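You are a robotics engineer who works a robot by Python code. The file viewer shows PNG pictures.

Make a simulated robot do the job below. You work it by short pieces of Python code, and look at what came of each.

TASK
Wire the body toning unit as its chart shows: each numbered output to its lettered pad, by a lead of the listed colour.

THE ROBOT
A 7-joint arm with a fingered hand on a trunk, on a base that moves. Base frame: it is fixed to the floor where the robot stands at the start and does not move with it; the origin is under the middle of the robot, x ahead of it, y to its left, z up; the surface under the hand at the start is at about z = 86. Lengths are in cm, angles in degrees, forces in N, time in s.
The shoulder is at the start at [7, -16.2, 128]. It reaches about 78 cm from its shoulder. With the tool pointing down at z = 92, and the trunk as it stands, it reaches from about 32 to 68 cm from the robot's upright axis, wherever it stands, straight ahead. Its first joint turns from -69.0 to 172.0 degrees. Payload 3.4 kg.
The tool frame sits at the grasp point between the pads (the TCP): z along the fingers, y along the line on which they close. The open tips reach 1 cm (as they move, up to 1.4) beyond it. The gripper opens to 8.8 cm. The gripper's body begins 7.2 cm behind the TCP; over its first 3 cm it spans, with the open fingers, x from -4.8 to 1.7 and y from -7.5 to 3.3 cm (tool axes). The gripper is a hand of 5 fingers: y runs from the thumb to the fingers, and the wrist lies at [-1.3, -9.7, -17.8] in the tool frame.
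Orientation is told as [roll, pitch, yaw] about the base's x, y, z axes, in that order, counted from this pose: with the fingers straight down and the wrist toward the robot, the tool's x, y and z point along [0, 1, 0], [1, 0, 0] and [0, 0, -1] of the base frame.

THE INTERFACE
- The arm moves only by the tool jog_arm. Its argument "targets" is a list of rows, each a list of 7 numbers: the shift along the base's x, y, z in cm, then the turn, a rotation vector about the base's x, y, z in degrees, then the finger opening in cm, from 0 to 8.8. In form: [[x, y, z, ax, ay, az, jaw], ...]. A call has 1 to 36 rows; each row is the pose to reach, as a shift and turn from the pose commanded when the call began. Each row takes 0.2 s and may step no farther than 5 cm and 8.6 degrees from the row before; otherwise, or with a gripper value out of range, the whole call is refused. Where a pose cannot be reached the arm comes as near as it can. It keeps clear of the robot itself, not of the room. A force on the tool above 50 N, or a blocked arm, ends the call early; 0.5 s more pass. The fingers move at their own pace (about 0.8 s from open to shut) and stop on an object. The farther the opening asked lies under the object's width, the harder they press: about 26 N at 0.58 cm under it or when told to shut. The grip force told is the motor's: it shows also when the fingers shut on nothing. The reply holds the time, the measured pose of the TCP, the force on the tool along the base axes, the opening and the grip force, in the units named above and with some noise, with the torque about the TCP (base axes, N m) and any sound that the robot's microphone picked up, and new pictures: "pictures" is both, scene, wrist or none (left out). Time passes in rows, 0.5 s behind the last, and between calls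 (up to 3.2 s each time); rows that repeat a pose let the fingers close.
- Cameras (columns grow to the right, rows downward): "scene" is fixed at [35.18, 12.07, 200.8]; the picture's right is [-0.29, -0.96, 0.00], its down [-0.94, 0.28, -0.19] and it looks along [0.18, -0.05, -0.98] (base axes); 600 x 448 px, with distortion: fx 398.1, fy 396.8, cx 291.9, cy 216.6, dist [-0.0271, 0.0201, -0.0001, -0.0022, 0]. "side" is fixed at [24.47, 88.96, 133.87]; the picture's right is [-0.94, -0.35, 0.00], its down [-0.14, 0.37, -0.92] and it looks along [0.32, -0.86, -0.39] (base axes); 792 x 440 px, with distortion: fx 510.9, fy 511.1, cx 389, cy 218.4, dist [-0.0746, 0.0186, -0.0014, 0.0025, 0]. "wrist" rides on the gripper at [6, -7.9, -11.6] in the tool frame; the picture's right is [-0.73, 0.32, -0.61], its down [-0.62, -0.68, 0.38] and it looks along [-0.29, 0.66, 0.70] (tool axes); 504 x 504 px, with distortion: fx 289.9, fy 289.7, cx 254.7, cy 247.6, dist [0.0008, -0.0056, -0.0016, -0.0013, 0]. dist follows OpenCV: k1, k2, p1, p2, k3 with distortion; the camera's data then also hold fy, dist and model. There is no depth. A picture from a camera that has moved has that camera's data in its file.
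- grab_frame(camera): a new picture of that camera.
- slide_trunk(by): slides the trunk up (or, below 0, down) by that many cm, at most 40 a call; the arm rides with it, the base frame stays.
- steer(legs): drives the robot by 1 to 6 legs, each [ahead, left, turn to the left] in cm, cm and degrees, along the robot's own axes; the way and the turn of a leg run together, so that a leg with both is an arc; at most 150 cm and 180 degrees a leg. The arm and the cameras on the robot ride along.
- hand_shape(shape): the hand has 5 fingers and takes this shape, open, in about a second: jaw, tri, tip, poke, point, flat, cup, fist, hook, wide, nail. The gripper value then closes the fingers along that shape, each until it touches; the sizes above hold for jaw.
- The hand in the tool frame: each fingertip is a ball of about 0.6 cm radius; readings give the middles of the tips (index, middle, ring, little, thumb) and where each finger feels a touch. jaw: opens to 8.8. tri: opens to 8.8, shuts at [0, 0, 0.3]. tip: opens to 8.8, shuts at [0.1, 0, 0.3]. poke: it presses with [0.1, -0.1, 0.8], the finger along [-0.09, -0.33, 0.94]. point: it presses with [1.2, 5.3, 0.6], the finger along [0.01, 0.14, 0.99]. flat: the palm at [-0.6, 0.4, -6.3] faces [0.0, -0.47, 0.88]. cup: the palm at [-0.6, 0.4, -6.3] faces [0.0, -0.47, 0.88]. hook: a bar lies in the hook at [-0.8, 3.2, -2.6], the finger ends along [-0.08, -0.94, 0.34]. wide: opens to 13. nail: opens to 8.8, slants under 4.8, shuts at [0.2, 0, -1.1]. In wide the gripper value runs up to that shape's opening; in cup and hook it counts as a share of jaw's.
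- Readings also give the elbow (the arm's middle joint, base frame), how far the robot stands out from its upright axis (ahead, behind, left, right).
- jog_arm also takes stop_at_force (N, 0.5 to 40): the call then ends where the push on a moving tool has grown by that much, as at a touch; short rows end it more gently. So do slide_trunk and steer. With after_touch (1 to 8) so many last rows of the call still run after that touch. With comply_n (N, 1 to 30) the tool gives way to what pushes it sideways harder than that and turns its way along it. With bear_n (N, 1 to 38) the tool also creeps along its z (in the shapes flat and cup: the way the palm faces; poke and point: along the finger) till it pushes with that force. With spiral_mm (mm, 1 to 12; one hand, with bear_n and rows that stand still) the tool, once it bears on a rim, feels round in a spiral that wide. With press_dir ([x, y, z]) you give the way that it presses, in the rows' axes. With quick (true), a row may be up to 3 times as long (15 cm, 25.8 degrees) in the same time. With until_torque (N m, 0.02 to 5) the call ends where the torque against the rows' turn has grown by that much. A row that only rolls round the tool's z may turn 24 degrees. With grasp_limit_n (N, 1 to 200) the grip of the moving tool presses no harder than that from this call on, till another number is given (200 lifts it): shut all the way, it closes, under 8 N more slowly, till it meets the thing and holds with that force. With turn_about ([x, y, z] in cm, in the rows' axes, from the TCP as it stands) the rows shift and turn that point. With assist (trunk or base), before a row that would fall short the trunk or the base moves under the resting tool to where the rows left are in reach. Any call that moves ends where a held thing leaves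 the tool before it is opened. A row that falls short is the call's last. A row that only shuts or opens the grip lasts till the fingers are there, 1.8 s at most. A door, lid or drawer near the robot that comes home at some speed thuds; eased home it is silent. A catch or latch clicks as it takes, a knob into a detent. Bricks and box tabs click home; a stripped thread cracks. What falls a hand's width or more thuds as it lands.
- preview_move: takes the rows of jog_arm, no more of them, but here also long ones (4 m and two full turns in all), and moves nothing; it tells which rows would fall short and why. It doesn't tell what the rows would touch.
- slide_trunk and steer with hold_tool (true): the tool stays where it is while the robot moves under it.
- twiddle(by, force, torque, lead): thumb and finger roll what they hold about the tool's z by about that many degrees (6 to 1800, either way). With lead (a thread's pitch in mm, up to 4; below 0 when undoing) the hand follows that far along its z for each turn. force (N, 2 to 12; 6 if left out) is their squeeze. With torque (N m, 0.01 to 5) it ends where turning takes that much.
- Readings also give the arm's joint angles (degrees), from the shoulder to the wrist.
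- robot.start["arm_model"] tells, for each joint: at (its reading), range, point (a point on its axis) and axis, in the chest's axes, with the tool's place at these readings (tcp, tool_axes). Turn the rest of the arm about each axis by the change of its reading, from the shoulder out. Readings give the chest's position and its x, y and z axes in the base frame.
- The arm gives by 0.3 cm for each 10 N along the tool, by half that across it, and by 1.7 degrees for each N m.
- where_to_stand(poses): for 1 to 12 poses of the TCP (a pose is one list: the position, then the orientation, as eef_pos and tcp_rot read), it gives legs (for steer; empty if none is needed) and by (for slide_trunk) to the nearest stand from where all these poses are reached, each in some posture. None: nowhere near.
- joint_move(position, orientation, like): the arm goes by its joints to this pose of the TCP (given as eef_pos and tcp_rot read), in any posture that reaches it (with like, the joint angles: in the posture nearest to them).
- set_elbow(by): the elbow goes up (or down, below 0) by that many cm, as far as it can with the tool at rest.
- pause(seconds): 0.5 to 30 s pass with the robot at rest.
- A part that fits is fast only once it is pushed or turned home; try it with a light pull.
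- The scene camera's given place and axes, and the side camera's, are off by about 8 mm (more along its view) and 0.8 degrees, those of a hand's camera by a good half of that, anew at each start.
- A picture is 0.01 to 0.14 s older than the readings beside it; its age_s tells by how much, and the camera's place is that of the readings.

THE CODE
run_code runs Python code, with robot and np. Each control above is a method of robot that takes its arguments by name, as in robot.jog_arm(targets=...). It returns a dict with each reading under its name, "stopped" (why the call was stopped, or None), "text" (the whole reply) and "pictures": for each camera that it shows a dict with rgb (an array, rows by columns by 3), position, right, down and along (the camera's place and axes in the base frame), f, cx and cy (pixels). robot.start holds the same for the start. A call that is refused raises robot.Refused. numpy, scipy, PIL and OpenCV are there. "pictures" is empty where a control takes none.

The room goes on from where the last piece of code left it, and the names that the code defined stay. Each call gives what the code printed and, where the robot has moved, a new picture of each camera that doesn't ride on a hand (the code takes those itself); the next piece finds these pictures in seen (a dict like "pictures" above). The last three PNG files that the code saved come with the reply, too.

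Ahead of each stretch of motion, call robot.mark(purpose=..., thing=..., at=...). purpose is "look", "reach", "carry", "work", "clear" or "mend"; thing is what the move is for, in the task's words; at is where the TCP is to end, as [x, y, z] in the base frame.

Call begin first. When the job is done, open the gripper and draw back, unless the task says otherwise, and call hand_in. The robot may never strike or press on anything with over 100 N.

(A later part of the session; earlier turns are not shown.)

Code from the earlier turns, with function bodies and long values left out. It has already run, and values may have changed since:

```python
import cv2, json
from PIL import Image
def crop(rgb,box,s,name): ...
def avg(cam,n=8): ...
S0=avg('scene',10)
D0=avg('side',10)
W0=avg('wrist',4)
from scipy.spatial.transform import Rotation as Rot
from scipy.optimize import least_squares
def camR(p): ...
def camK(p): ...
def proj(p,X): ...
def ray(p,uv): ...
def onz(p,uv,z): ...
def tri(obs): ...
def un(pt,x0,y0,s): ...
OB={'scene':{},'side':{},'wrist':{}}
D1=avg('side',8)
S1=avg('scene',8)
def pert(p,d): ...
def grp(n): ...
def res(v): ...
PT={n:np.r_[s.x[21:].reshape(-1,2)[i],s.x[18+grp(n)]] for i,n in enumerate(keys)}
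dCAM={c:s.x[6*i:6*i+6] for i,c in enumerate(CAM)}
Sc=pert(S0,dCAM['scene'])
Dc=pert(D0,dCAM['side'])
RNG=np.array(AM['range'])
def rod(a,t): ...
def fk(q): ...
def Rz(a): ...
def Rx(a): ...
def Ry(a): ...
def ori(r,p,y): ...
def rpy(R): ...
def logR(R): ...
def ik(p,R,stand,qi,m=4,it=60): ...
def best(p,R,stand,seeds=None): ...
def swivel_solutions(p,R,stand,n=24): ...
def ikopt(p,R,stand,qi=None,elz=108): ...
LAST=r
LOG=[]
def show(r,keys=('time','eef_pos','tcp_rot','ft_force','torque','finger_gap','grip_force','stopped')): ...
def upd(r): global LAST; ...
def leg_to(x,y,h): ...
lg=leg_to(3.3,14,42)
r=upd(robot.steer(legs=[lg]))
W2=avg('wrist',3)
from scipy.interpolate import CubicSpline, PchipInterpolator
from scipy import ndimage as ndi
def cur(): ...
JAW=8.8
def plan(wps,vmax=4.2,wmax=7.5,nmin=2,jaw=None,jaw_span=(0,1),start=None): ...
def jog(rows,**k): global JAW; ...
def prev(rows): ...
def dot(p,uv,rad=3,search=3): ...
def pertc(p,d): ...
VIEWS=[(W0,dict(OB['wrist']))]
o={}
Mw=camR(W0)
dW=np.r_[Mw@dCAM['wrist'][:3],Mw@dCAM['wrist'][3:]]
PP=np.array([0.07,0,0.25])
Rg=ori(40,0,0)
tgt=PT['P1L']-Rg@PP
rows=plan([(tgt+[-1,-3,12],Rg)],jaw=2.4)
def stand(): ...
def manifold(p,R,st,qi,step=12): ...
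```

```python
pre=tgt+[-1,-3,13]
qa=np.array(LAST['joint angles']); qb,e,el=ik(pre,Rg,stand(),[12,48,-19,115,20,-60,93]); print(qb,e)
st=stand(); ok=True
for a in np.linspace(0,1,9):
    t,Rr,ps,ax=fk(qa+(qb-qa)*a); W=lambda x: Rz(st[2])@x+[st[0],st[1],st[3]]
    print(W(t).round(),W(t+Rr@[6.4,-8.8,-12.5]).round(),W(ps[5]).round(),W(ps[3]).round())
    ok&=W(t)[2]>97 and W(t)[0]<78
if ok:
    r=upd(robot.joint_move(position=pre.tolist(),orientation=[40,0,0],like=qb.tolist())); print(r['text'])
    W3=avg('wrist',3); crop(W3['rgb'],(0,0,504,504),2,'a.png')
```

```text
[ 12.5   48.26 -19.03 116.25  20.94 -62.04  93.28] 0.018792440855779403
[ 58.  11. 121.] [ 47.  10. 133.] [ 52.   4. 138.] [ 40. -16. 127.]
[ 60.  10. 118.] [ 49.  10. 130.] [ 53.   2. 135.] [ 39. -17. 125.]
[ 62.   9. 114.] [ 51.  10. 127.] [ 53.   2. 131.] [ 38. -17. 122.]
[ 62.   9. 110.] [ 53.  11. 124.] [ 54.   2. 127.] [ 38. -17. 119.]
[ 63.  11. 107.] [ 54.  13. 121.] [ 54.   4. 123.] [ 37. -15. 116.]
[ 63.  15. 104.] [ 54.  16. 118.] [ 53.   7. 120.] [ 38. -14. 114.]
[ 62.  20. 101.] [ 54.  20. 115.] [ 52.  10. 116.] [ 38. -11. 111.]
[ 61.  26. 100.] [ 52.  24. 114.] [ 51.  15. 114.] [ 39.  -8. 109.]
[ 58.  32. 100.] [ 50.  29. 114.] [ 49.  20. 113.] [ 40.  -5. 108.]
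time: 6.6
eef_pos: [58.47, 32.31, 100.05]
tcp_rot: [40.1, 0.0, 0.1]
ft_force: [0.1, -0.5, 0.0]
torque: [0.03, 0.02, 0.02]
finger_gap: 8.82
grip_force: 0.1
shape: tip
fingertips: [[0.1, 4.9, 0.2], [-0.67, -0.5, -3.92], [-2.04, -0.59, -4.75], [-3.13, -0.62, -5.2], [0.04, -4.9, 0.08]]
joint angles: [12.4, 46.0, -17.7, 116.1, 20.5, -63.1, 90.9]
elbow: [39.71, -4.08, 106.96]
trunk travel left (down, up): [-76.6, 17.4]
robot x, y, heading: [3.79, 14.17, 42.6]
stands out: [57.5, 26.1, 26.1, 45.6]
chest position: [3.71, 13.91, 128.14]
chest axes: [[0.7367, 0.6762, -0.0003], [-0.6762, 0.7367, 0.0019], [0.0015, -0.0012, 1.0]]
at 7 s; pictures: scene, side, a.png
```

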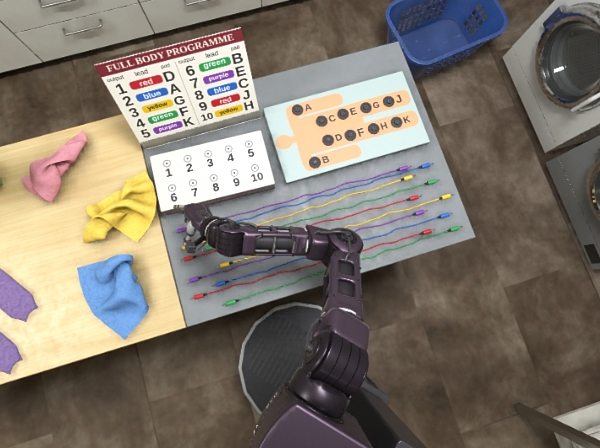

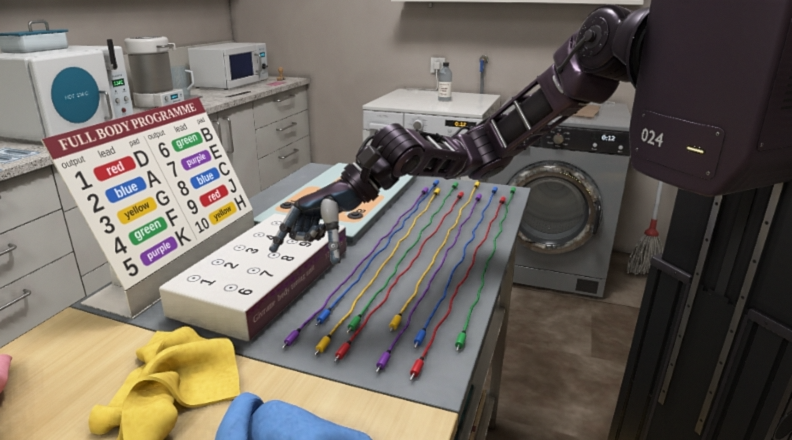

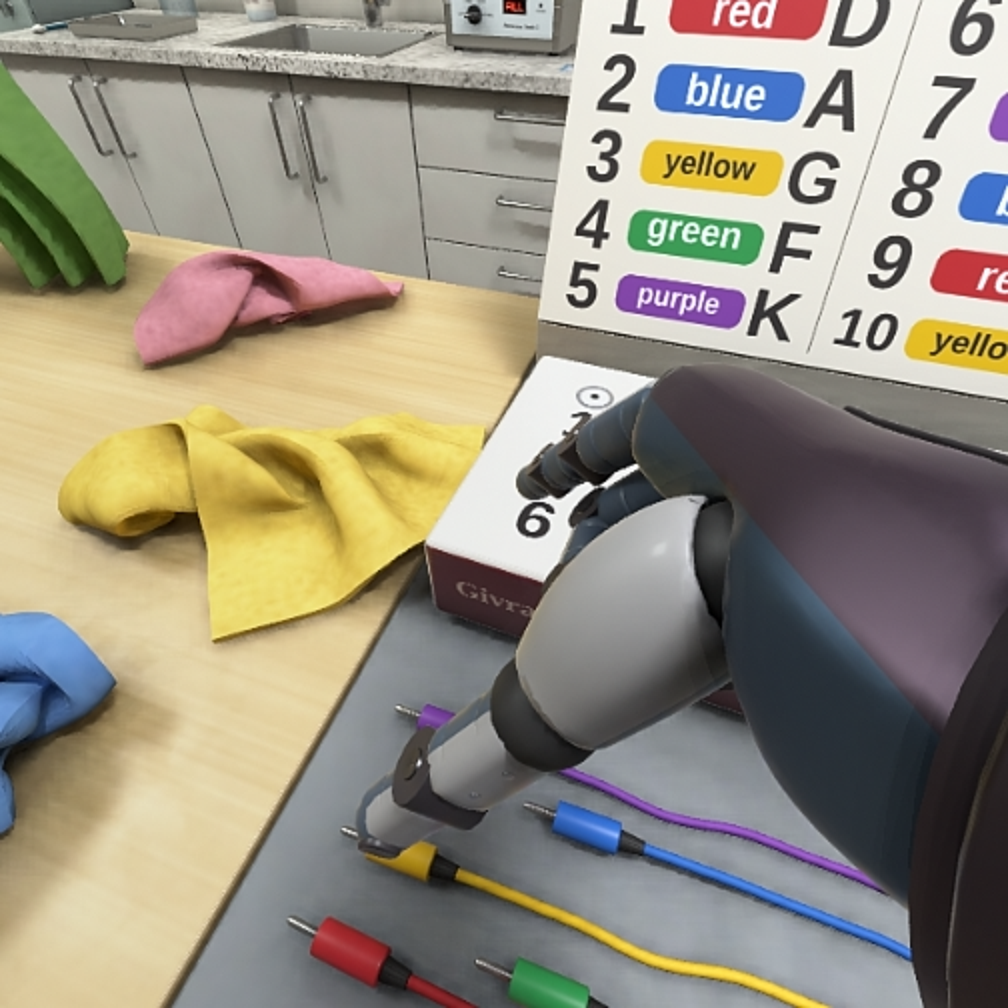

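```python
def colmask(rgb,c):
    a=np.clip(np.asarray(rgb),0,255).astype(np.uint8); h=cv2.cvtColor(a,cv2.COLOR_RGB2HSV).astype(int); H,S,V=h[...,0],h[...,1],h[...,2]
    m={'P':(H>130)&(H<152)&(S>85)&(V>60),'B':(H>100)&(H<118)&(S>120)&(V>75),'Y':(H>18)&(H<32)&(S>130)&(V>80),'G':(H>55)&(H<82)&(S>90)&(V>50),'R':((H>171)|(H<5))&(S>130)&(V>70)}[c]
    return m
def pts_on(p,pts,name,box=(0,0,504,504),s=2,col=(255,0,0),lines=()):
    im=Image.fromarray(np.clip(p['rgb'],0,255).astype(np.uint8)).crop(box); im=np.array(im.resize((im.width*s,im.height*s),Image.BICUBIC))
    T=lambda u: (np.asarray(u)-box[:2]+.5)*s-.5
    for u in pts: cv2.drawMarker(im,tuple(int(round(v)) for v in T(u)),col,cv2.MARKER_CROSS,9,1)
    for L in lines: cv2.polylines(im,[(T(L)*16).round().astype(np.int32)],True,(0,255,255),1,cv2.LINE_AA,4)
    if name: Image.fromarray(im).save(name)
    return im
o={'1':dot(W3,un((594,397),0,0,2),2,1)}
for n,pt in {'B1L':(587,827),'R1L':(350,951)}.items(): o[n]=np.array(un(pt,0,0,2))
VIEWS.append((W3,o))
def BA(extra=None,verbose=True):
    global dW,PT,Sc,Dc,ZZ
    keys=list(PT.keys()); X0=np.array([PT[n] for n in keys])
    def res(v,det=False):
        z=v[18:21]; X=np.c_[v[21:].reshape(-1,2),[z[grp(n)] for n in keys]]; D=dict(zip(keys,X)); out=[]; ds=[]
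        for c,p,d in (('scene',S0,v[0:6]),('side',D0,v[6:12])):
            ns=list(OB[c]); e=proj(pert(p,d),[D[n] for n in ns])-np.array([OB[c][n] for n in ns])
            e=e*np.array([0.3 if grp(n)==2 else 1 for n in ns])[:,None]; out+=list(e.ravel()/0.4); ds.append(e)
        for p,o in VIEWS:
            ns=list(o); e=proj(pertc(p,v[12:18]),[D[n] for n in ns])-np.array([o[n] for n in ns]); out+=list(e.ravel()/0.5); ds.append(e)
        if det: return ds
        out+=list(v[0:3]/.8)+list(v[3:6]/.7)+list(v[6:9]/.8)+list(v[9:12]/.7)+list(v[12:15]/.4)+list(v[15:18]/.5)
        if extra: out+=list(extra(v,D))
        return np.array(out)
    s=least_squares(res,np.r_[dCAM['scene'],dCAM['side'],dW,PT['P1L'][2],PT['1'][2],PT['A'][2],X0[:,:2].ravel()])
    v=s.x; dW=v[12:18]; ZZ=v[18:21]; dCAM['scene']=v[:6]; dCAM['side']=v[6:12]; Sc=pert(S0,v[:6]); Dc=pert(D0,v[6:12])
    PT={n:np.r_[v[21:].reshape(-1,2)[i],v[18+grp(n)]] for i,n in enumerate(keys)}
    if verbose:
        sd=np.sqrt(np.diag(np.linalg.inv(s.jac.T@s.jac)))
        print('cost',s.cost,'\n',v[:18].reshape(3,6),ZZ,'sd',sd[12:21]); print([round(float(np.sqrt((e**2).mean())),2) for e in res(v,True)])
BA()
for n in ['P1L','B1L','1','5','10','A','K']: print(n,PT[n])
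c=pertc(W3,dW); p,R=cur()
tips=np.array(LAST['fingertips'])@R.T+p
pts_on(W3,list(proj(c,tips))+list(proj(c,[PT[n] for n in ['P1L','B1L','Y1L','R1L','1']])),'a.png',(100,180,380,504),3)
```

```text
cost 15.352927152138523 
 [[-1.32 -0.48  0.31 -0.99  0.24 -0.13]
 [-0.04  0.26 -0.33  0.22  0.18 -0.75]
 [ 0.1   0.21  0.11  0.06  0.09 -0.03]] [86.72 92.22 88.87] sd [0.11 0.16 0.32 0.18 0.16 0.07 0.37 0.36 0.37]
[0.13, 0.13, 0.13, 0.16, 0.16]
P1L [59.63 35.09 86.72]
B1L [57.71 28.27 86.72]
1 [78.35 33.37 92.22]
5 [77.34  9.38 92.22]
10 [69.89  9.71 92.22]
A [85.21 -7.96 88.87]
K [ 72.86 -35.72  88.87]
at 7 s; pictures: a.png
```

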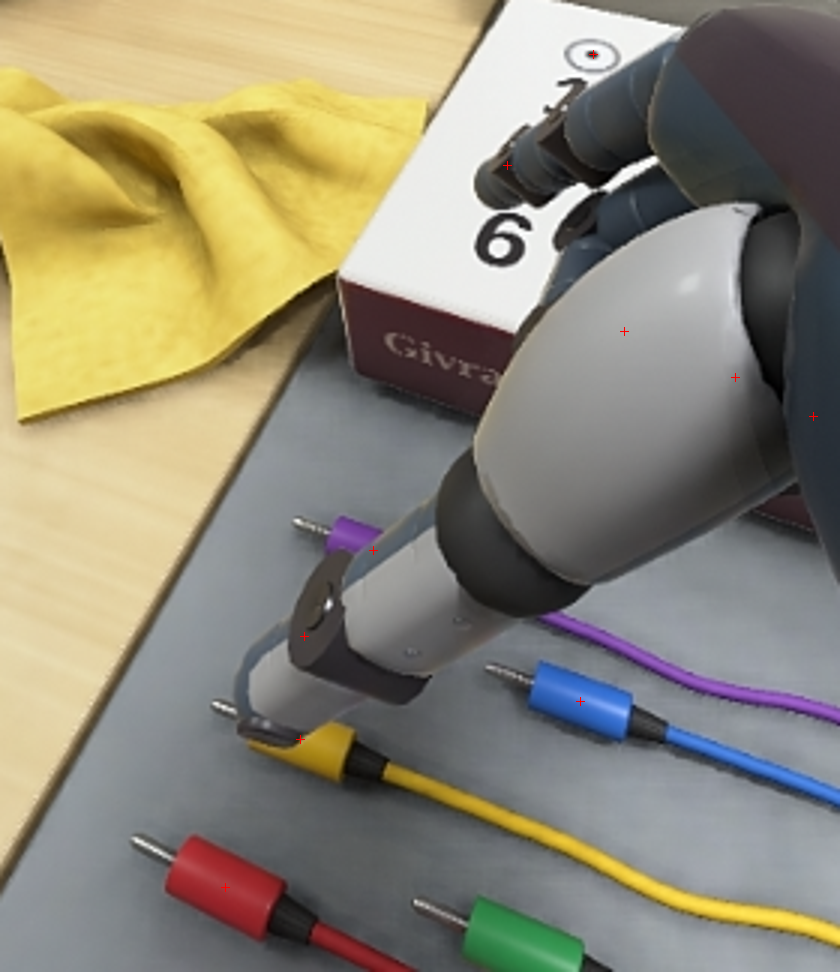

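```python
D3=avg('side',6); S3=avg('scene',6)
def asS(p): q=dict(Sc); q['rgb']=p['rgb']; return q
def asD(p): q=dict(Dc); q['rgb']=p['rgb']; return q
pts_on(D3,proj(Dc,tips),'a.png',(260,170,370,280),8)
t1=np.array([[0.1,4.9,.2],[0.04,-4.9,.08]])@ori(.1,.1,0).T+[38.15,-39.4,120.59]
pts_on(D1,proj(Dc,t1),'b.png',(480,0,590,90),8)
pts_on(S1,proj(Sc,t1),'c.png',(480,150,590,260),8)
```

```text
at 7 s; pictures: a.png, b.png, c.png
```

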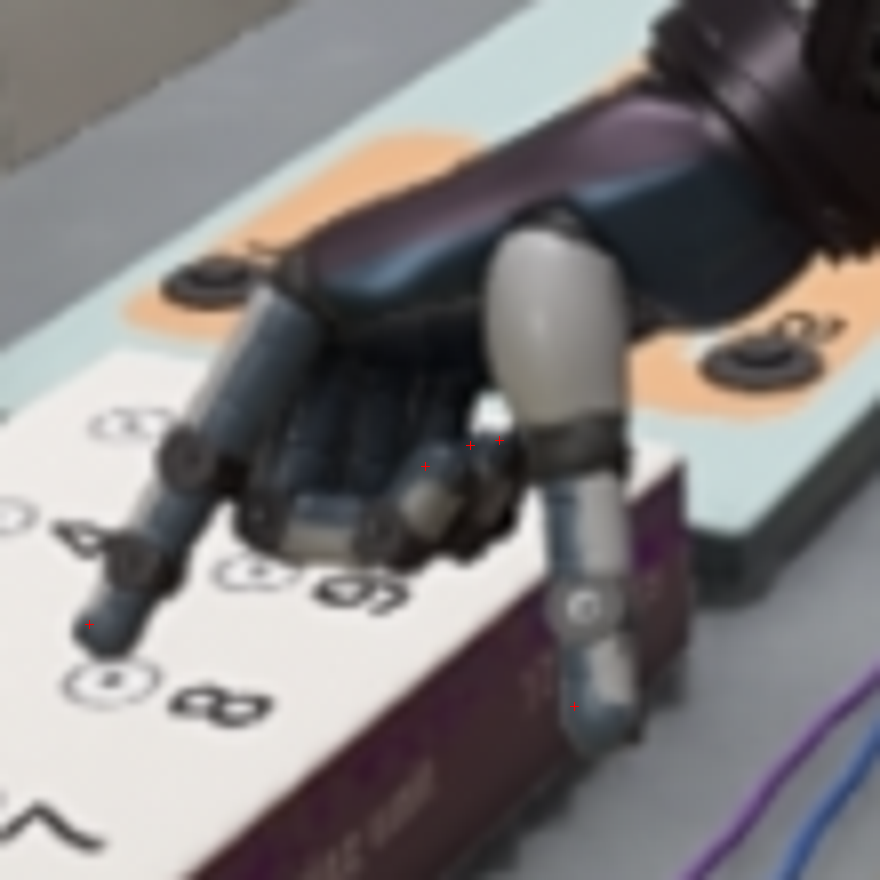

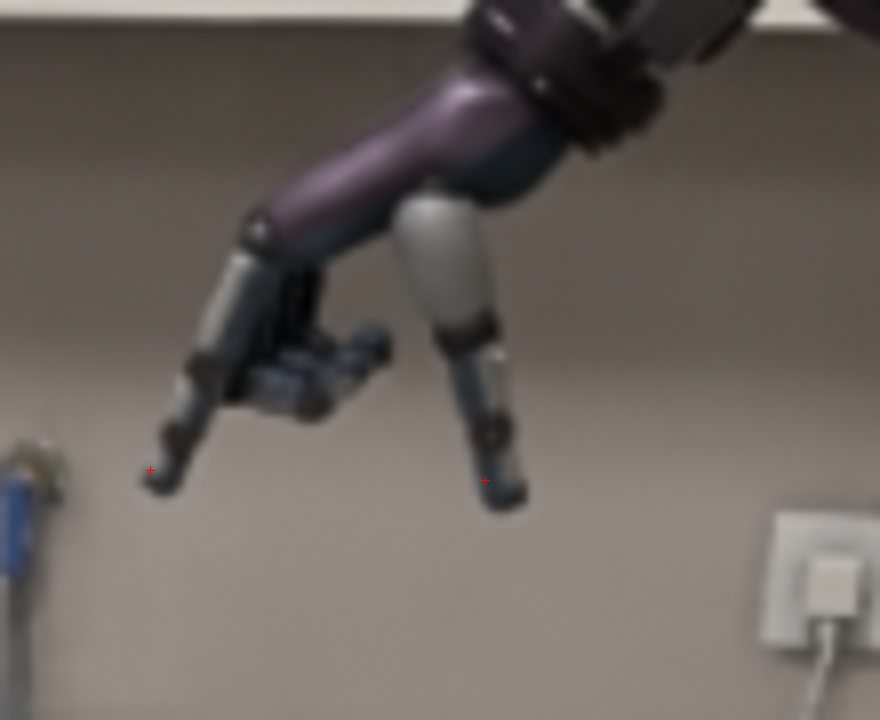

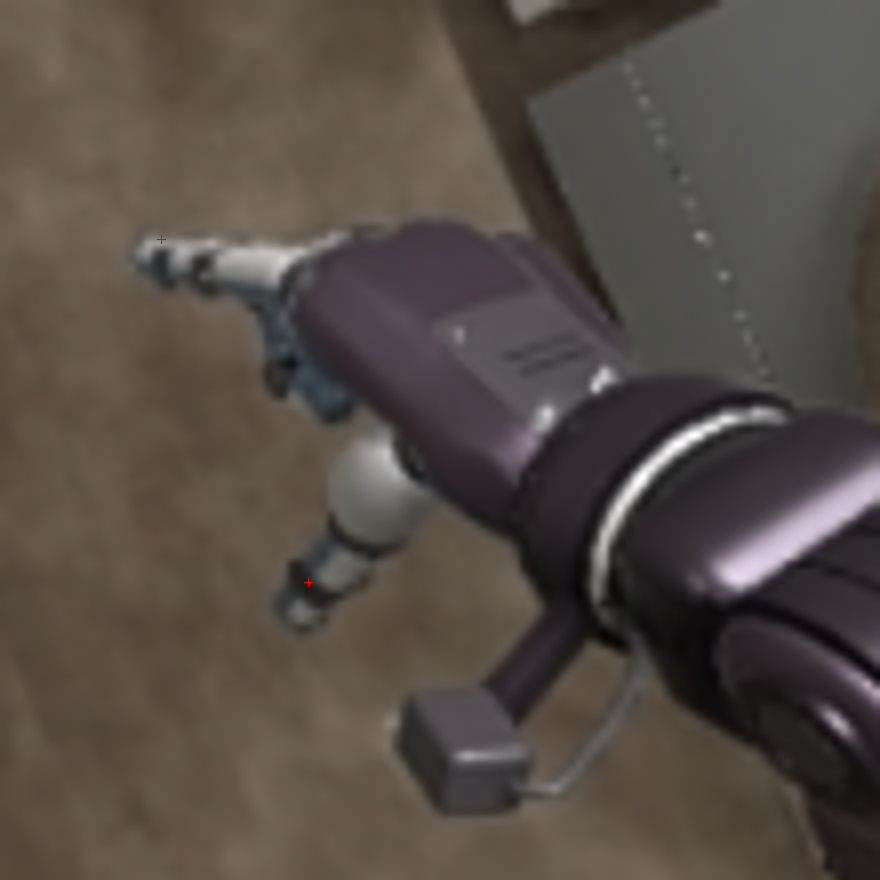

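```python
tipW=tips[0].copy()
def extra1(v,D):
    a=(proj(pertc(W3,v[12:18]),tipW)[0]-un((500,182),100,180,3))/1.5
    b=(proj(pert(D0,v[6:12]),tipW)[0]-un((105,629),260,170,8))/0.7
    c=(proj(pert(D0,v[6:12]),t1[0])[0]-un((162,477),480,0,8))/0.7
    return np.r_[a,b,c]
BA(extra1)
for n in ['P1L','B1L','1','5','10','A','K']: print(n,PT[n])
tgt=PT['P1L']-Rg@PP
robot.mark(purpose='reach',thing='purple lead, plug for output 5',at=tgt.round(1).tolist())
rows=plan([(tgt+[0,0,2.8],Rg)],vmax=2.5,jaw=2.4,jaw_span=(0,.6)); r=jog(rows); print(r['text'])
W4=avg('wrist',3); c=pertc(W4,dW); p,R=cur(); tips=np.array(LAST['fingertips'])@R.T+p
pts_on(W4,list(proj(c,tips[[0,4]]))+list(proj(c,[PT[n] for n in ['P1L','B1L','Y1L','R1L','1']])),'a.png',(100,180,380,504),3)
```

```text
cost 21.727475814467727 
 [[-1.36 -0.15  0.39 -1.14  0.15 -0.16]
 [ 0.25  0.34 -0.16  0.22  0.32 -0.77]
 [ 0.1  -0.1   0.17 -0.2   0.25 -0.1 ]] [86.78 92.25 88.76] sd [0.09 0.1  0.1  0.15 0.12 0.06 0.1  0.1  0.12]
[0.14, 0.14, 0.16, 0.19, 0.2]
P1L [59.8  35.12 86.78]
B1L [57.89 28.27 86.78]
1 [78.55 33.38 92.25]
5 [77.52  9.41 92.25]
10 [70.05  9.75 92.25]
A [85.51 -8.09 88.76]
K [ 73.13 -35.85  88.76]
time: 8.2
eef_pos: [59.73, 34.88, 89.79]
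tcp_rot: [40.1, 0.0, 0.2]
ft_force: [0.6, -0.6, 0.0]
torque: [0.01, 0.0, 0.02]
finger_gap: 2.37
grip_force: 0.1
shape: tip
fingertips: [[0.05, 1.3, 0.25], [-0.7, -0.23, -3.94], [-2.04, -0.59, -4.75], [-3.13, -0.62, -5.2], [0.09, -1.57, 0.2]]
joint angles: [12.5, 36.0, -23.1, 95.9, 11.4, -46.4, 88.4]
elbow: [37.32, -0.42, 103.36]
joints allow a turn about the tool's z of: [40.0, -130.0]
trunk travel left (down, up): [-76.6, 17.4]
robot x, y, heading: [3.79, 14.17, 42.6]
stands out: [57.8, 26.1, 26.1, 41.0]
chest position: [3.72, 13.87, 127.94]
chest axes: [[0.7367, 0.6762, -0.0003], [-0.6762, 0.7367, 0.0018], [0.0014, -0.0011, 1.0]]
at 8 s; pictures: scene, side, a.png
```

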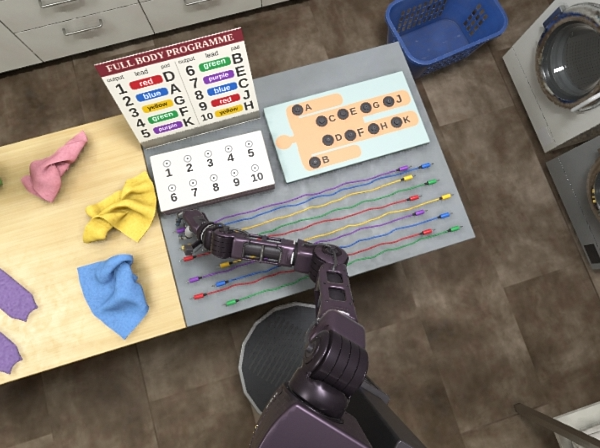

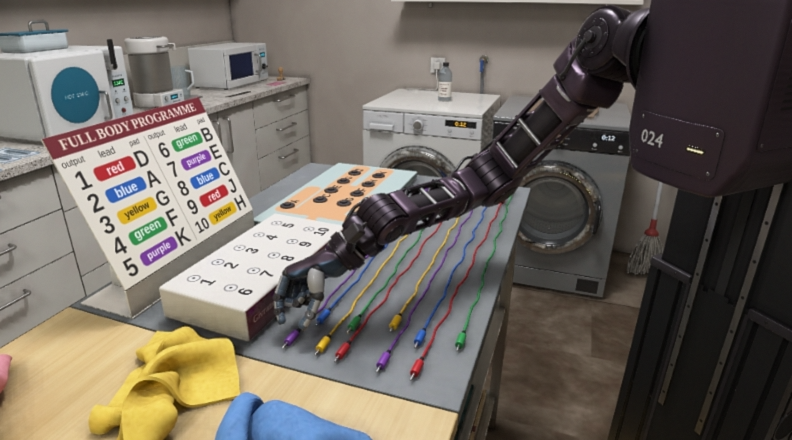

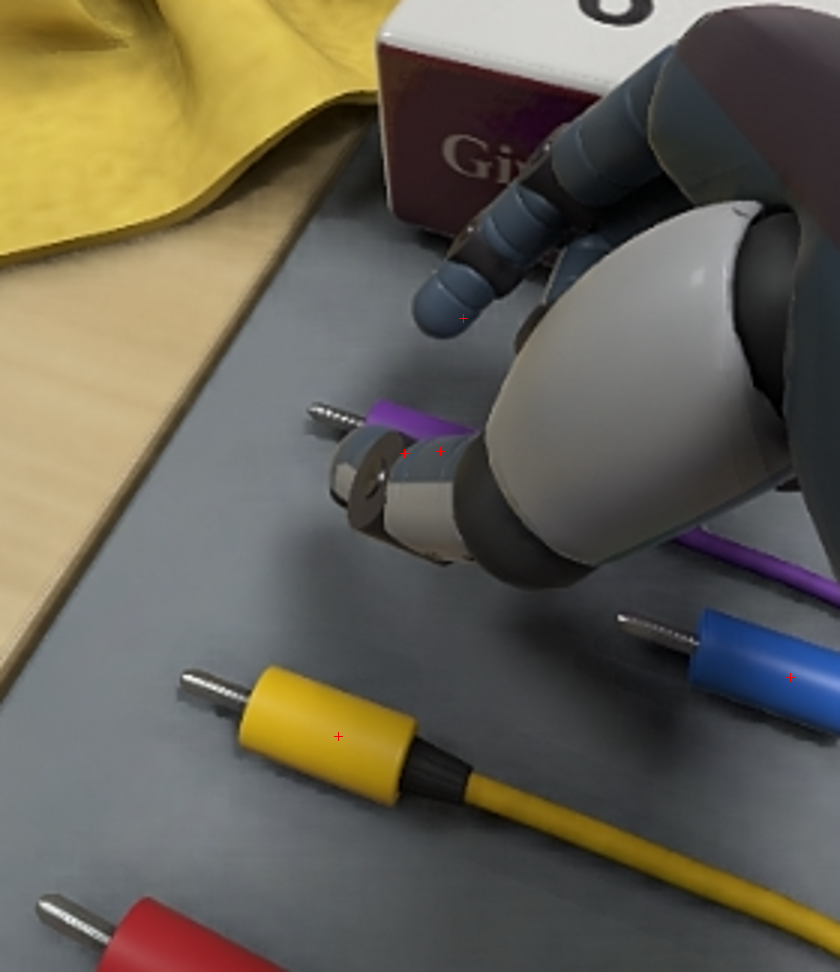

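```python
PR,PL=0.62,2.6
def cyl_hull(c,C,a,r=None,L=None):
    r=r or PR; L=L or PL
    a=a/np.linalg.norm(a); u=np.cross(a,C-c['position']); u/=np.linalg.norm(u); v=np.cross(a,u)
    t=np.linspace(0,2*np.pi,48,endpoint=False); ring=r*(np.outer(np.cos(t),u)+np.outer(np.sin(t),v))
    uv=proj(c,np.r_[C+a*L/2+ring,C-a*L/2+ring]); idx=cv2.convexHull(uv.astype(np.float32),returnPoints=False).ravel(); return uv[idx]
def sdist(H,P):
    e=np.roll(H,-1,0)-H; n=np.c_[e[:,1],-e[:,0]]; n/=np.linalg.norm(n,axis=1)[:,None]+1e-12
    if ((H.mean(0)-H)*n).sum(1).mean()>0: n=-n
    return ((P[:,None,:]-H[None])*n[None]).sum(2).max(1)
CDIR={'P':[.35,-.8,.5],'B':[-.7,-.1,.75],'Y':[.5,.3,-.8],'G':[-.6,.8,-.15],'R':[.82,-.45,-.37]}
def edge_pts(c,col,H,w=4):
    """subpixel colour edges along the normals of outline H"""
    im=np.asarray(c['rgb'],np.float32); d=np.array(CDIR[col]); d=d-d.mean(); d/=np.linalg.norm(d)
    f=im@d; Hc=np.r_[H,H[:1]]; s=np.r_[0,np.cumsum(np.linalg.norm(np.diff(Hc,axis=0),axis=1))]
    u=np.arange(0,s[-1],1.0); P=np.c_[np.interp(u,s,Hc[:,0]),np.interp(u,s,Hc[:,1])]
    T=np.roll(P,-1,0)-np.roll(P,1,0); N=np.c_[T[:,1],-T[:,0]]; N/=np.linalg.norm(N,axis=1)[:,None]
    if ((P.mean(0)-P)*N).sum(1).mean()>0: N=-N
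    o=np.arange(-w-2,w+2.01,.25); Q=P[:,None]+o[None,:,None]*N[:,None]
    F=ndi.map_coordinates(f,[Q[...,1],Q[...,0]],order=1,mode='nearest'); G=-ndi.gaussian_filter1d(F,2.5,axis=1,order=1)*4
    M=ndi.map_coordinates(ndi.binary_closing(colmask(im,col),iterations=1).astype(float),[Q[...,1],Q[...,0]],order=1,mode='constant')
    out=[]
    for i in range(len(P)):
        g=G[i].copy(); g[:8]=0; g[-8:]=0; k=g.argmax()
        if g[k]<5 or k<=8 or k>=len(o)-9 or M[i,k-7]<.5 or M[i,k+8]>.5: continue
        dk=(g[k-1]-g[k+1])/(2*(g[k-1]-2*g[k]+g[k+1])); out.append(P[i]+N[i]*(o[k]+dk*.25))
    return np.array(out).reshape(-1,2)
def fit_lying(c,col,C,yaw,size=False,ws=(6,3,2)):
    z=C[2]; v=np.r_[C[:2],yaw,PR,PL]; v0=v.copy()
    def H(v): return cyl_hull(c,np.r_[v[:2],z],np.array([-np.sin(np.radians(v[2])),np.cos(np.radians(v[2])),0]),v[3],v[4])
    for w in ws:
        E=edge_pts(c,col,H(v),w)
        if len(E)<8: return None
        s=least_squares(lambda v:np.r_[sdist(H(v),E),(v-v0)*[.3,.3,.05,.1 if size else 200,.1 if size else 200]],v,loss='cauchy',f_scale=.6,x_scale=[1,1,20,1,1],diff_step=1e-5); v=s.x
    return np.r_[v[:2],z],v[2],v[3:],H(v),E,(np.abs(sdist(H(v),E))<.7).sum()
for nm,Wv,ns in [('W4',W4,['Y1L']),('W3',W3,['R1L','B1L']),('W2',W2,['P1L','B1L','Y1L','G1L']),('W0',W0,['G2R','R2R','B2R'])]:
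    c=pertc(Wv,dW)
    for n in ns:
        f=fit_lying(c,n[0],PT[n],0,True); print(nm,n,f[0],round(f[1],1),f[2],len(f[4]),f[5],'PT',PT[n])
c=pertc(W4,dW); f=fit_lying(c,'Y',PT['Y1L'],0,True)
print(onz(c,[un(p,100,180,3) for p in [(180,678),(468,788)]],86.78))
pts_on(W4,f[4],'a.png',(140,380,280,470),7,lines=[f[3]])
```

```text
W4 Y1L [54.68 35.12 86.78] 1.0 [0.58 2.47] 163 159 PT [54.68 34.94 86.78]
W3 R1L [51.35 35.26 86.78] -2.0 [0.59 2.4 ] 111 108 PT [51.33 35.22 86.78]
W3 B1L [57.92 28.27 86.78] -0.1 [0.56 2.57] 99 99 PT [57.89 28.27 86.78]
W2 P1L [59.84 35.2  86.78] -1.0 [0.55 2.12] 44 44 PT [59.8  35.12 86.78]
W2 B1L [57.89 28.36 86.78] -0.0 [0.55 2.25] 49 49 PT [57.89 28.27 86.78]
W2 Y1L [54.69 34.96 86.78] 0.5 [0.57 2.14] 50 48 PT [54.68 34.94 86.78]
W2 G1L [52.5  28.35 86.78] -0.5 [0.55 2.24] 55 55 PT [52.47 28.36 86.78]
W0 G2R [ 37.05 -41.65  86.78] 0.5 [0.55 2.44] 58 58 PT [ 37.05 -41.64  86.78]
W0 R2R [ 38.6  -33.42  86.78] -1.2 [0.56 2.57] 62 62 PT [ 38.58 -33.45  86.78]
W0 B2R [ 41.67 -40.23  86.78] 0.0 [0.55 2.48] 54 54 PT [ 41.64 -40.21  86.78]
[[54.59 37.74 86.78]
 [54.69 32.77 86.78]]
at 8 s; pictures: a.png
```

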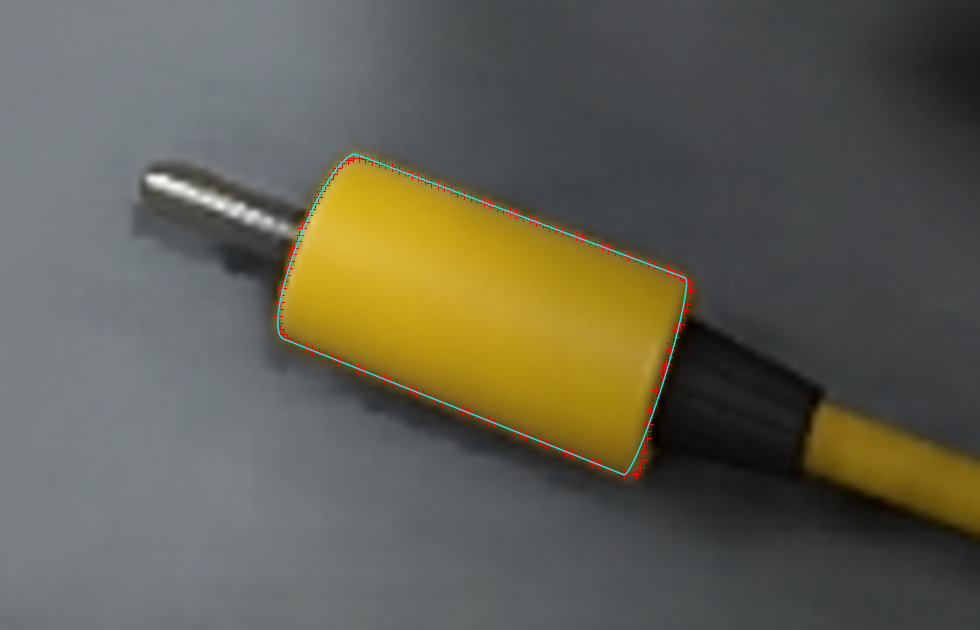

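```python
PR,PL=0.585,2.48; PIN=2.63
c=pertc(W4,dW); f=fit_lying(c,'Y',PT['Y1L'],0)
VIEWS.append((W4,{'Y1L':proj(c,f[0])[0]}))
BA()
for n in ['P1L','Y1L','1','5','10','A','K']: print(n,PT[n])
c=pertc(W4,dW)
print('purple pin tip',onz(c,un((307,408),100,180,3),ZZ[0]))
f=fit_lying(c,'P',PT['P1L'],0); print(f[:3],f[5])
print('visual index tip, tool frame',(tri([(pertc(W3,dW),un((500,182),100,180,3)),(Dc,un((105,629),260,170,8))])-np.array([58.47,32.31,100.05]))@ori(40.1,0,.1))
D4=avg('side',6)
pts_on(W4,list(proj(c,tips[[0,4]])),'a.png',(180,240,320,380),6,lines=[f[3]])
pts_on(D4,proj(Dc,tips),'b.png',(260,260,360,360),8)
```

```text
cost 17.541566129422943 
 [[-1.22 -0.56  0.32 -0.95  0.29 -0.14]
 [-0.01  0.3  -0.39  0.22  0.2  -0.76]
 [ 0.23  0.28  0.2   0.08 -0.08  0.02]] [86.64 92.12 88.81] sd [0.09 0.14 0.31 0.16 0.13 0.07 0.37 0.35 0.37]
[0.13, 0.15, 0.13, 0.17, 0.24, 0.22]
P1L [59.65 35.1  86.64]
Y1L [54.5  34.99 86.64]
1 [78.38 33.36 92.12]
5 [77.37  9.36 92.12]
10 [69.92  9.68 92.12]
A [85.2  -7.94 88.81]
K [ 72.85 -35.73  88.81]
purple pin tip [[59.61 37.91 86.64]]
(array([59.61, 35.26, 86.64]), np.float64(0.11239997192177124), array([0.59, 2.48])) 42
visual index tip, tool frame [-0.05  4.56  0.32]
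at 8 s; pictures: a.png, b.png
```

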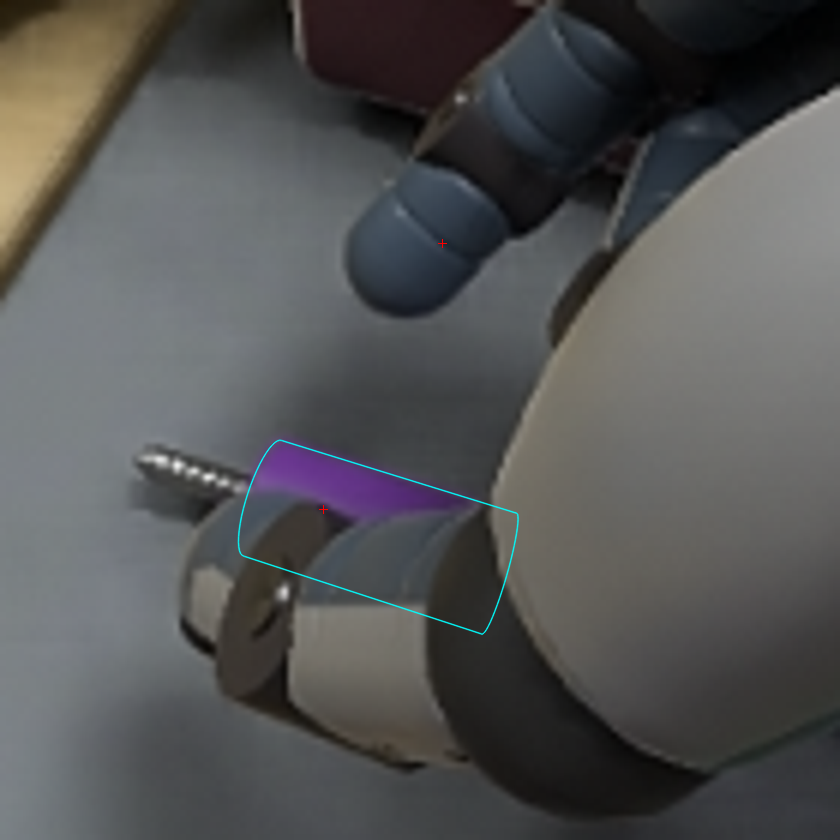

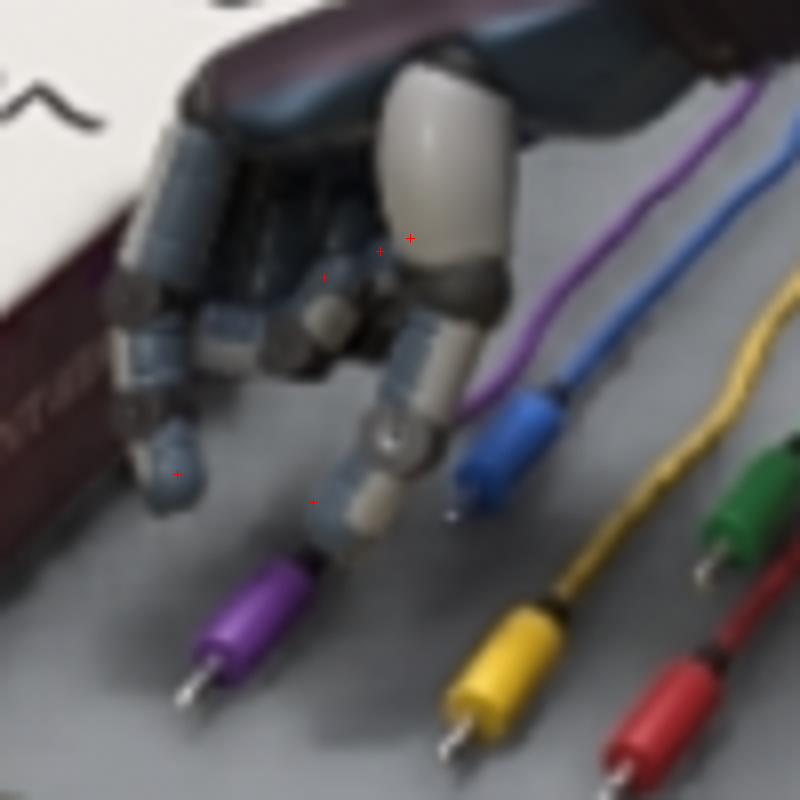

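```python
PP=np.array([0.0,-0.3,0.35])
tgt=np.array([59.61,35.26,86.7])-Rg@PP; print(tgt)
p,R=cur(); d=tgt-p; rv=np.degrees(logR(Rg@R.T))
rows=[np.r_[d[:2]*a,dz,rv*a,2.4] for a,dz in [(.6,-.5),(1,-1.1),(1,-1.6),(1,-1.95),(1,-2.15)]]+[np.r_[d[:2],z,rv,2.4] for z in np.arange(-2.27,-3.5,-.08)]
r=jog(rows,stop_at_force=2); print(r['text'])
W5=avg('wrist',2); D5=avg('side',5)
pts_on(W5,[],'a.png',(180,240,320,380),6)
pts_on(D5,[],'b.png',(260,270,360,370),8)
```

```text
[59.91 35.04 86.97]
time: 11.5
eef_pos: [59.91, 34.91, 87.0]
tcp_rot: [40.2, 0.0, -0.2]
ft_force: [-0.4, -0.1, 1.5]
torque: [0.01, 0.01, -0.02]
finger_gap: 2.24
grip_force: 0.1
shape: tip
fingertips: [[-0.06, 1.83, 0.35], [-0.7, -0.23, -3.94], [-2.04, -0.59, -4.75], [-3.13, -0.62, -5.2], [-0.06, -1.78, 0.24]]
touch: [[-0.36, 1.86, 0.97], -, -, -, [-0.49, -2.06, 0.88]]
joint angles: [11.9, 33.4, -23.2, 90.5, 9.0, -41.8, 88.2]
elbow: [36.48, 0.54, 102.59]
joints allow a turn about the tool's z of: [140.0, -120.0]
trunk travel left (down, up): [-76.6, 17.4]
robot x, y, heading: [3.79, 14.17, 42.6]
stands out: [58.2, 26.1, 26.1, 39.7]
chest position: [3.7, 13.87, 127.94]
chest axes: [[0.7367, 0.6762, -0.0002], [-0.6762, 0.7367, 0.0016], [0.0013, -0.0011, 1.0]]
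stopped in row 14: the force on the tool changed by as much as was asked; the commanded pose now lies on the row's line, as far along as the tool got
at 11 s; pictures: scene, side, a.png, b.png
```

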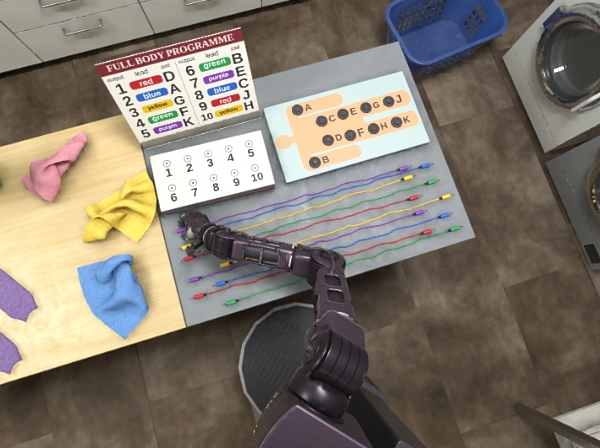

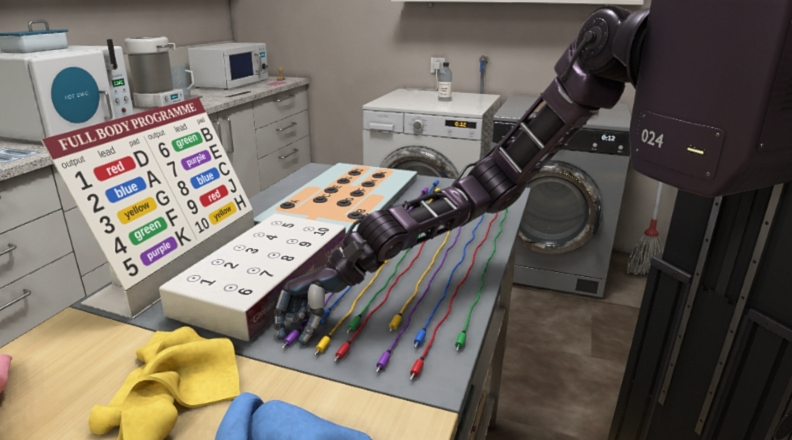

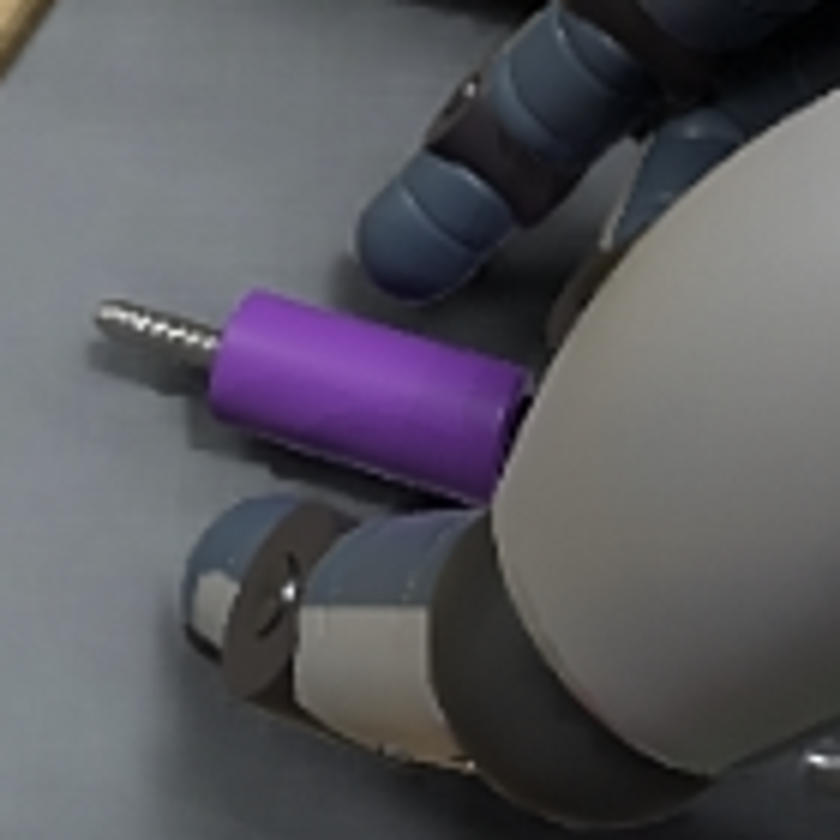

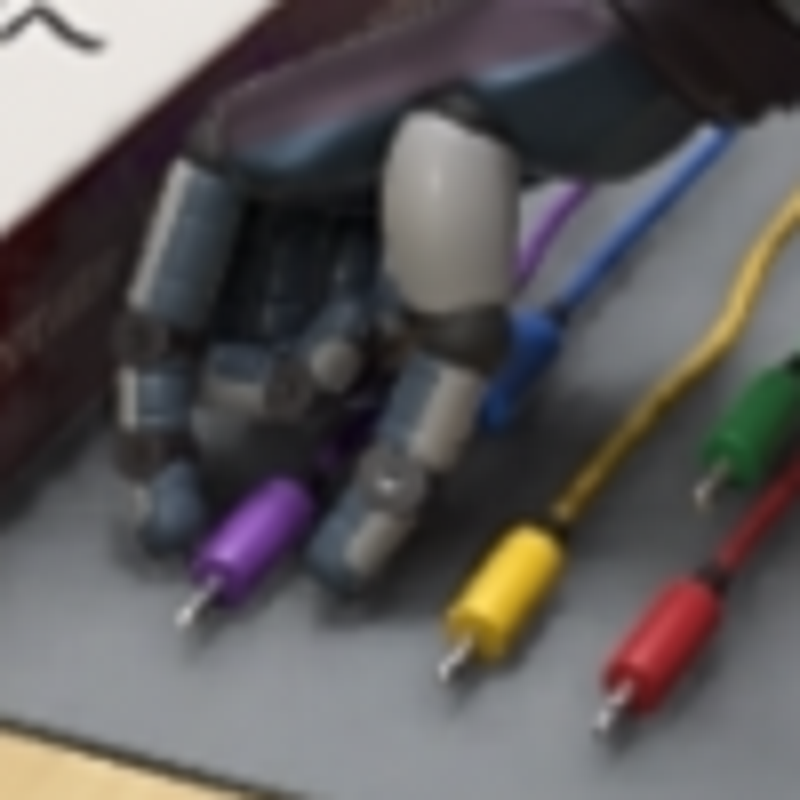

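```python
r=jog([[0,0,0,0,0,0,0.5]]); print(r['text'])
W6=avg('wrist',2)
pts_on(W6,[],'a.png',(180,240,320,380),6)
```

```text
time: 12.4
eef_pos: [59.88, 34.91, 87.01]
tcp_rot: [40.2, 0.1, -0.2]
ft_force: [-0.9, -0.5, 1.2]
mean force: [-0.22, -0.12, 0.83]
torque: [-0.01, 0.03, 0.01]
finger_gap: 0.81
grip_force: 15.4
shape: tip
fingertips: [[0.13, 1.03, 0.45], [-0.7, -0.23, -3.94], [-2.04, -0.59, -4.75], [-3.13, -0.62, -5.2], [0.01, -1.25, 0.32]]
touch: [[0.02, 0.45, 0.37], -, -, -, [-0.2, -1.11, 0.66]]
joint angles: [11.9, 33.4, -23.2, 90.5, 9.1, -41.9, 88.2]
elbow: [36.48, 0.54, 102.59]
joints allow a turn about the tool's z of: [140.0, -120.0]
trunk travel left (down, up): [-76.6, 17.4]
robot x, y, heading: [3.79, 14.17, 42.6]
stands out: [57.6, 26.1, 26.1, 39.7]
chest position: [3.68, 13.86, 127.94]
chest axes: [[0.7367, 0.6762, -0.0001], [-0.6762, 0.7367, 0.0017], [0.0012, -0.0012, 1.0]]
at 12 s; pictures: scene, side, a.png
```

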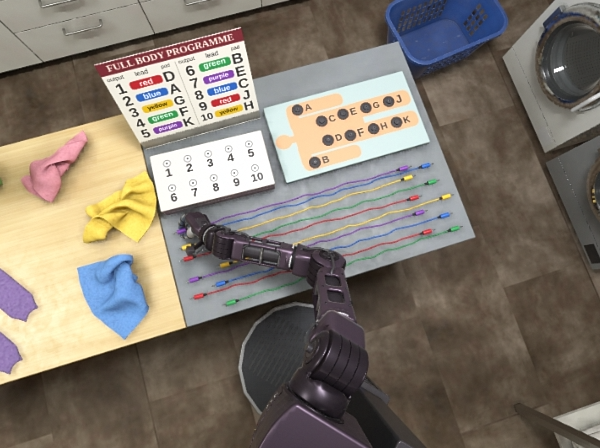

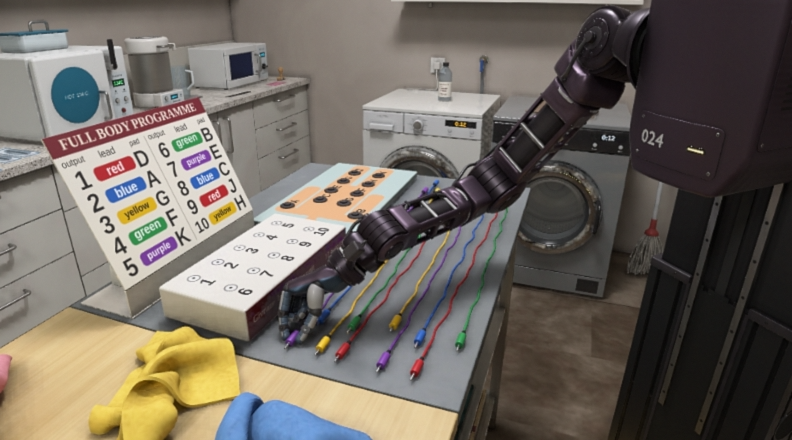

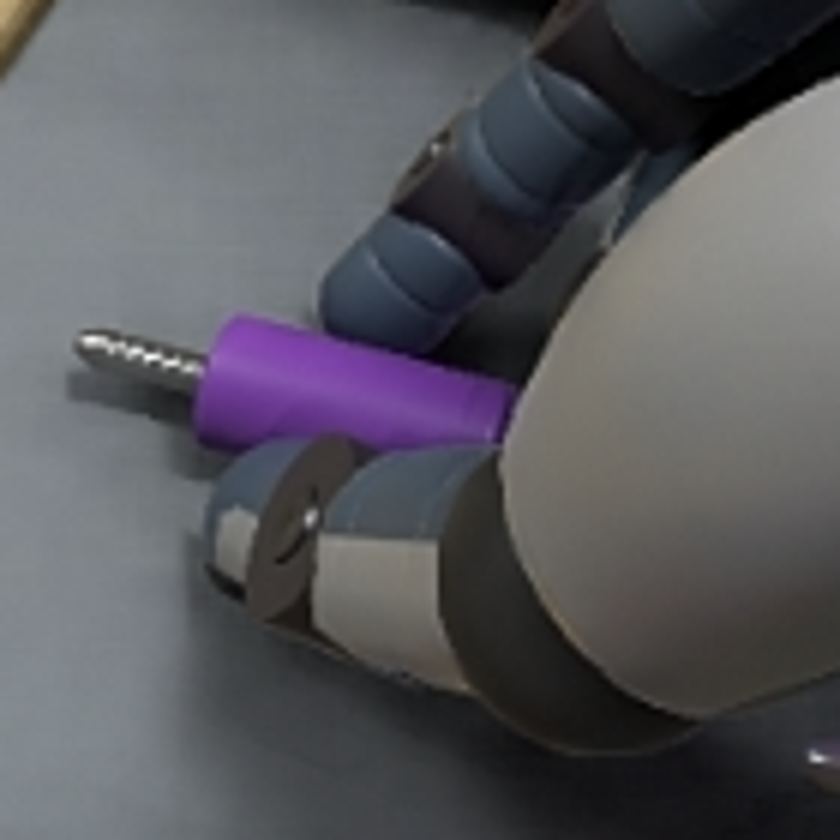

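```python
robot.mark(purpose='carry',thing='purple lead, plug to output 5',at=[77.4,9.4,93.6])
rows=[[0,0,z,0,0,0,j] for z,j in [(.3,.3),(1,.1),(2.2,0),(4,0)]]+[[0,-y,z,0,0,0,0] for y,z in [(.3,6.5),(1,9),(2,11),(2.5,11.5)]]
r=jog(rows); print(r['text'])
W7=avg('wrist',2); D7=avg('side',5)
pts_on(W7,[],'a.png',(180,240,320,380),6)
pts_on(D7,[],'b.png',(250,210,410,370),6)
```

```text
time: 14.5
eef_pos: [60.03, 32.44, 98.47]
tcp_rot: [40.2, 0.1, -0.3]
ft_force: [-0.1, -0.8, 0.9]
torque: [0.0, 0.0, -0.01]
finger_gap: 0.97
grip_force: 11.2
shape: tip
fingertips: [[0.3, 0.86, 0.25], [-0.74, -0.19, -4.86], [-2.09, -0.53, -5.46], [-3.11, -0.51, -5.8], [0.33, -1.11, 0.19]]
touch: [[0.46, 0.5, 0.27], -, -, -, [0.3, -0.69, 0.21]]
joint angles: [13.3, 44.3, -17.8, 110.9, 20.4, -59.9, 88.7]
elbow: [39.47, -3.47, 106.31]
joints allow a turn about the tool's z of: [150.0, -350.0]
trunk travel left (down, up): [-76.6, 17.4]
robot x, y, heading: [3.79, 14.17, 42.6]
stands out: [56.2, 26.1, 26.1, 44.9]
chest position: [3.73, 13.86, 127.9]
chest axes: [[0.7367, 0.6762, -0.0004], [-0.6762, 0.7367, 0.0019], [0.0015, -0.0011, 1.0]]
at 15 s; pictures: scene, side, a.png, b.png
```

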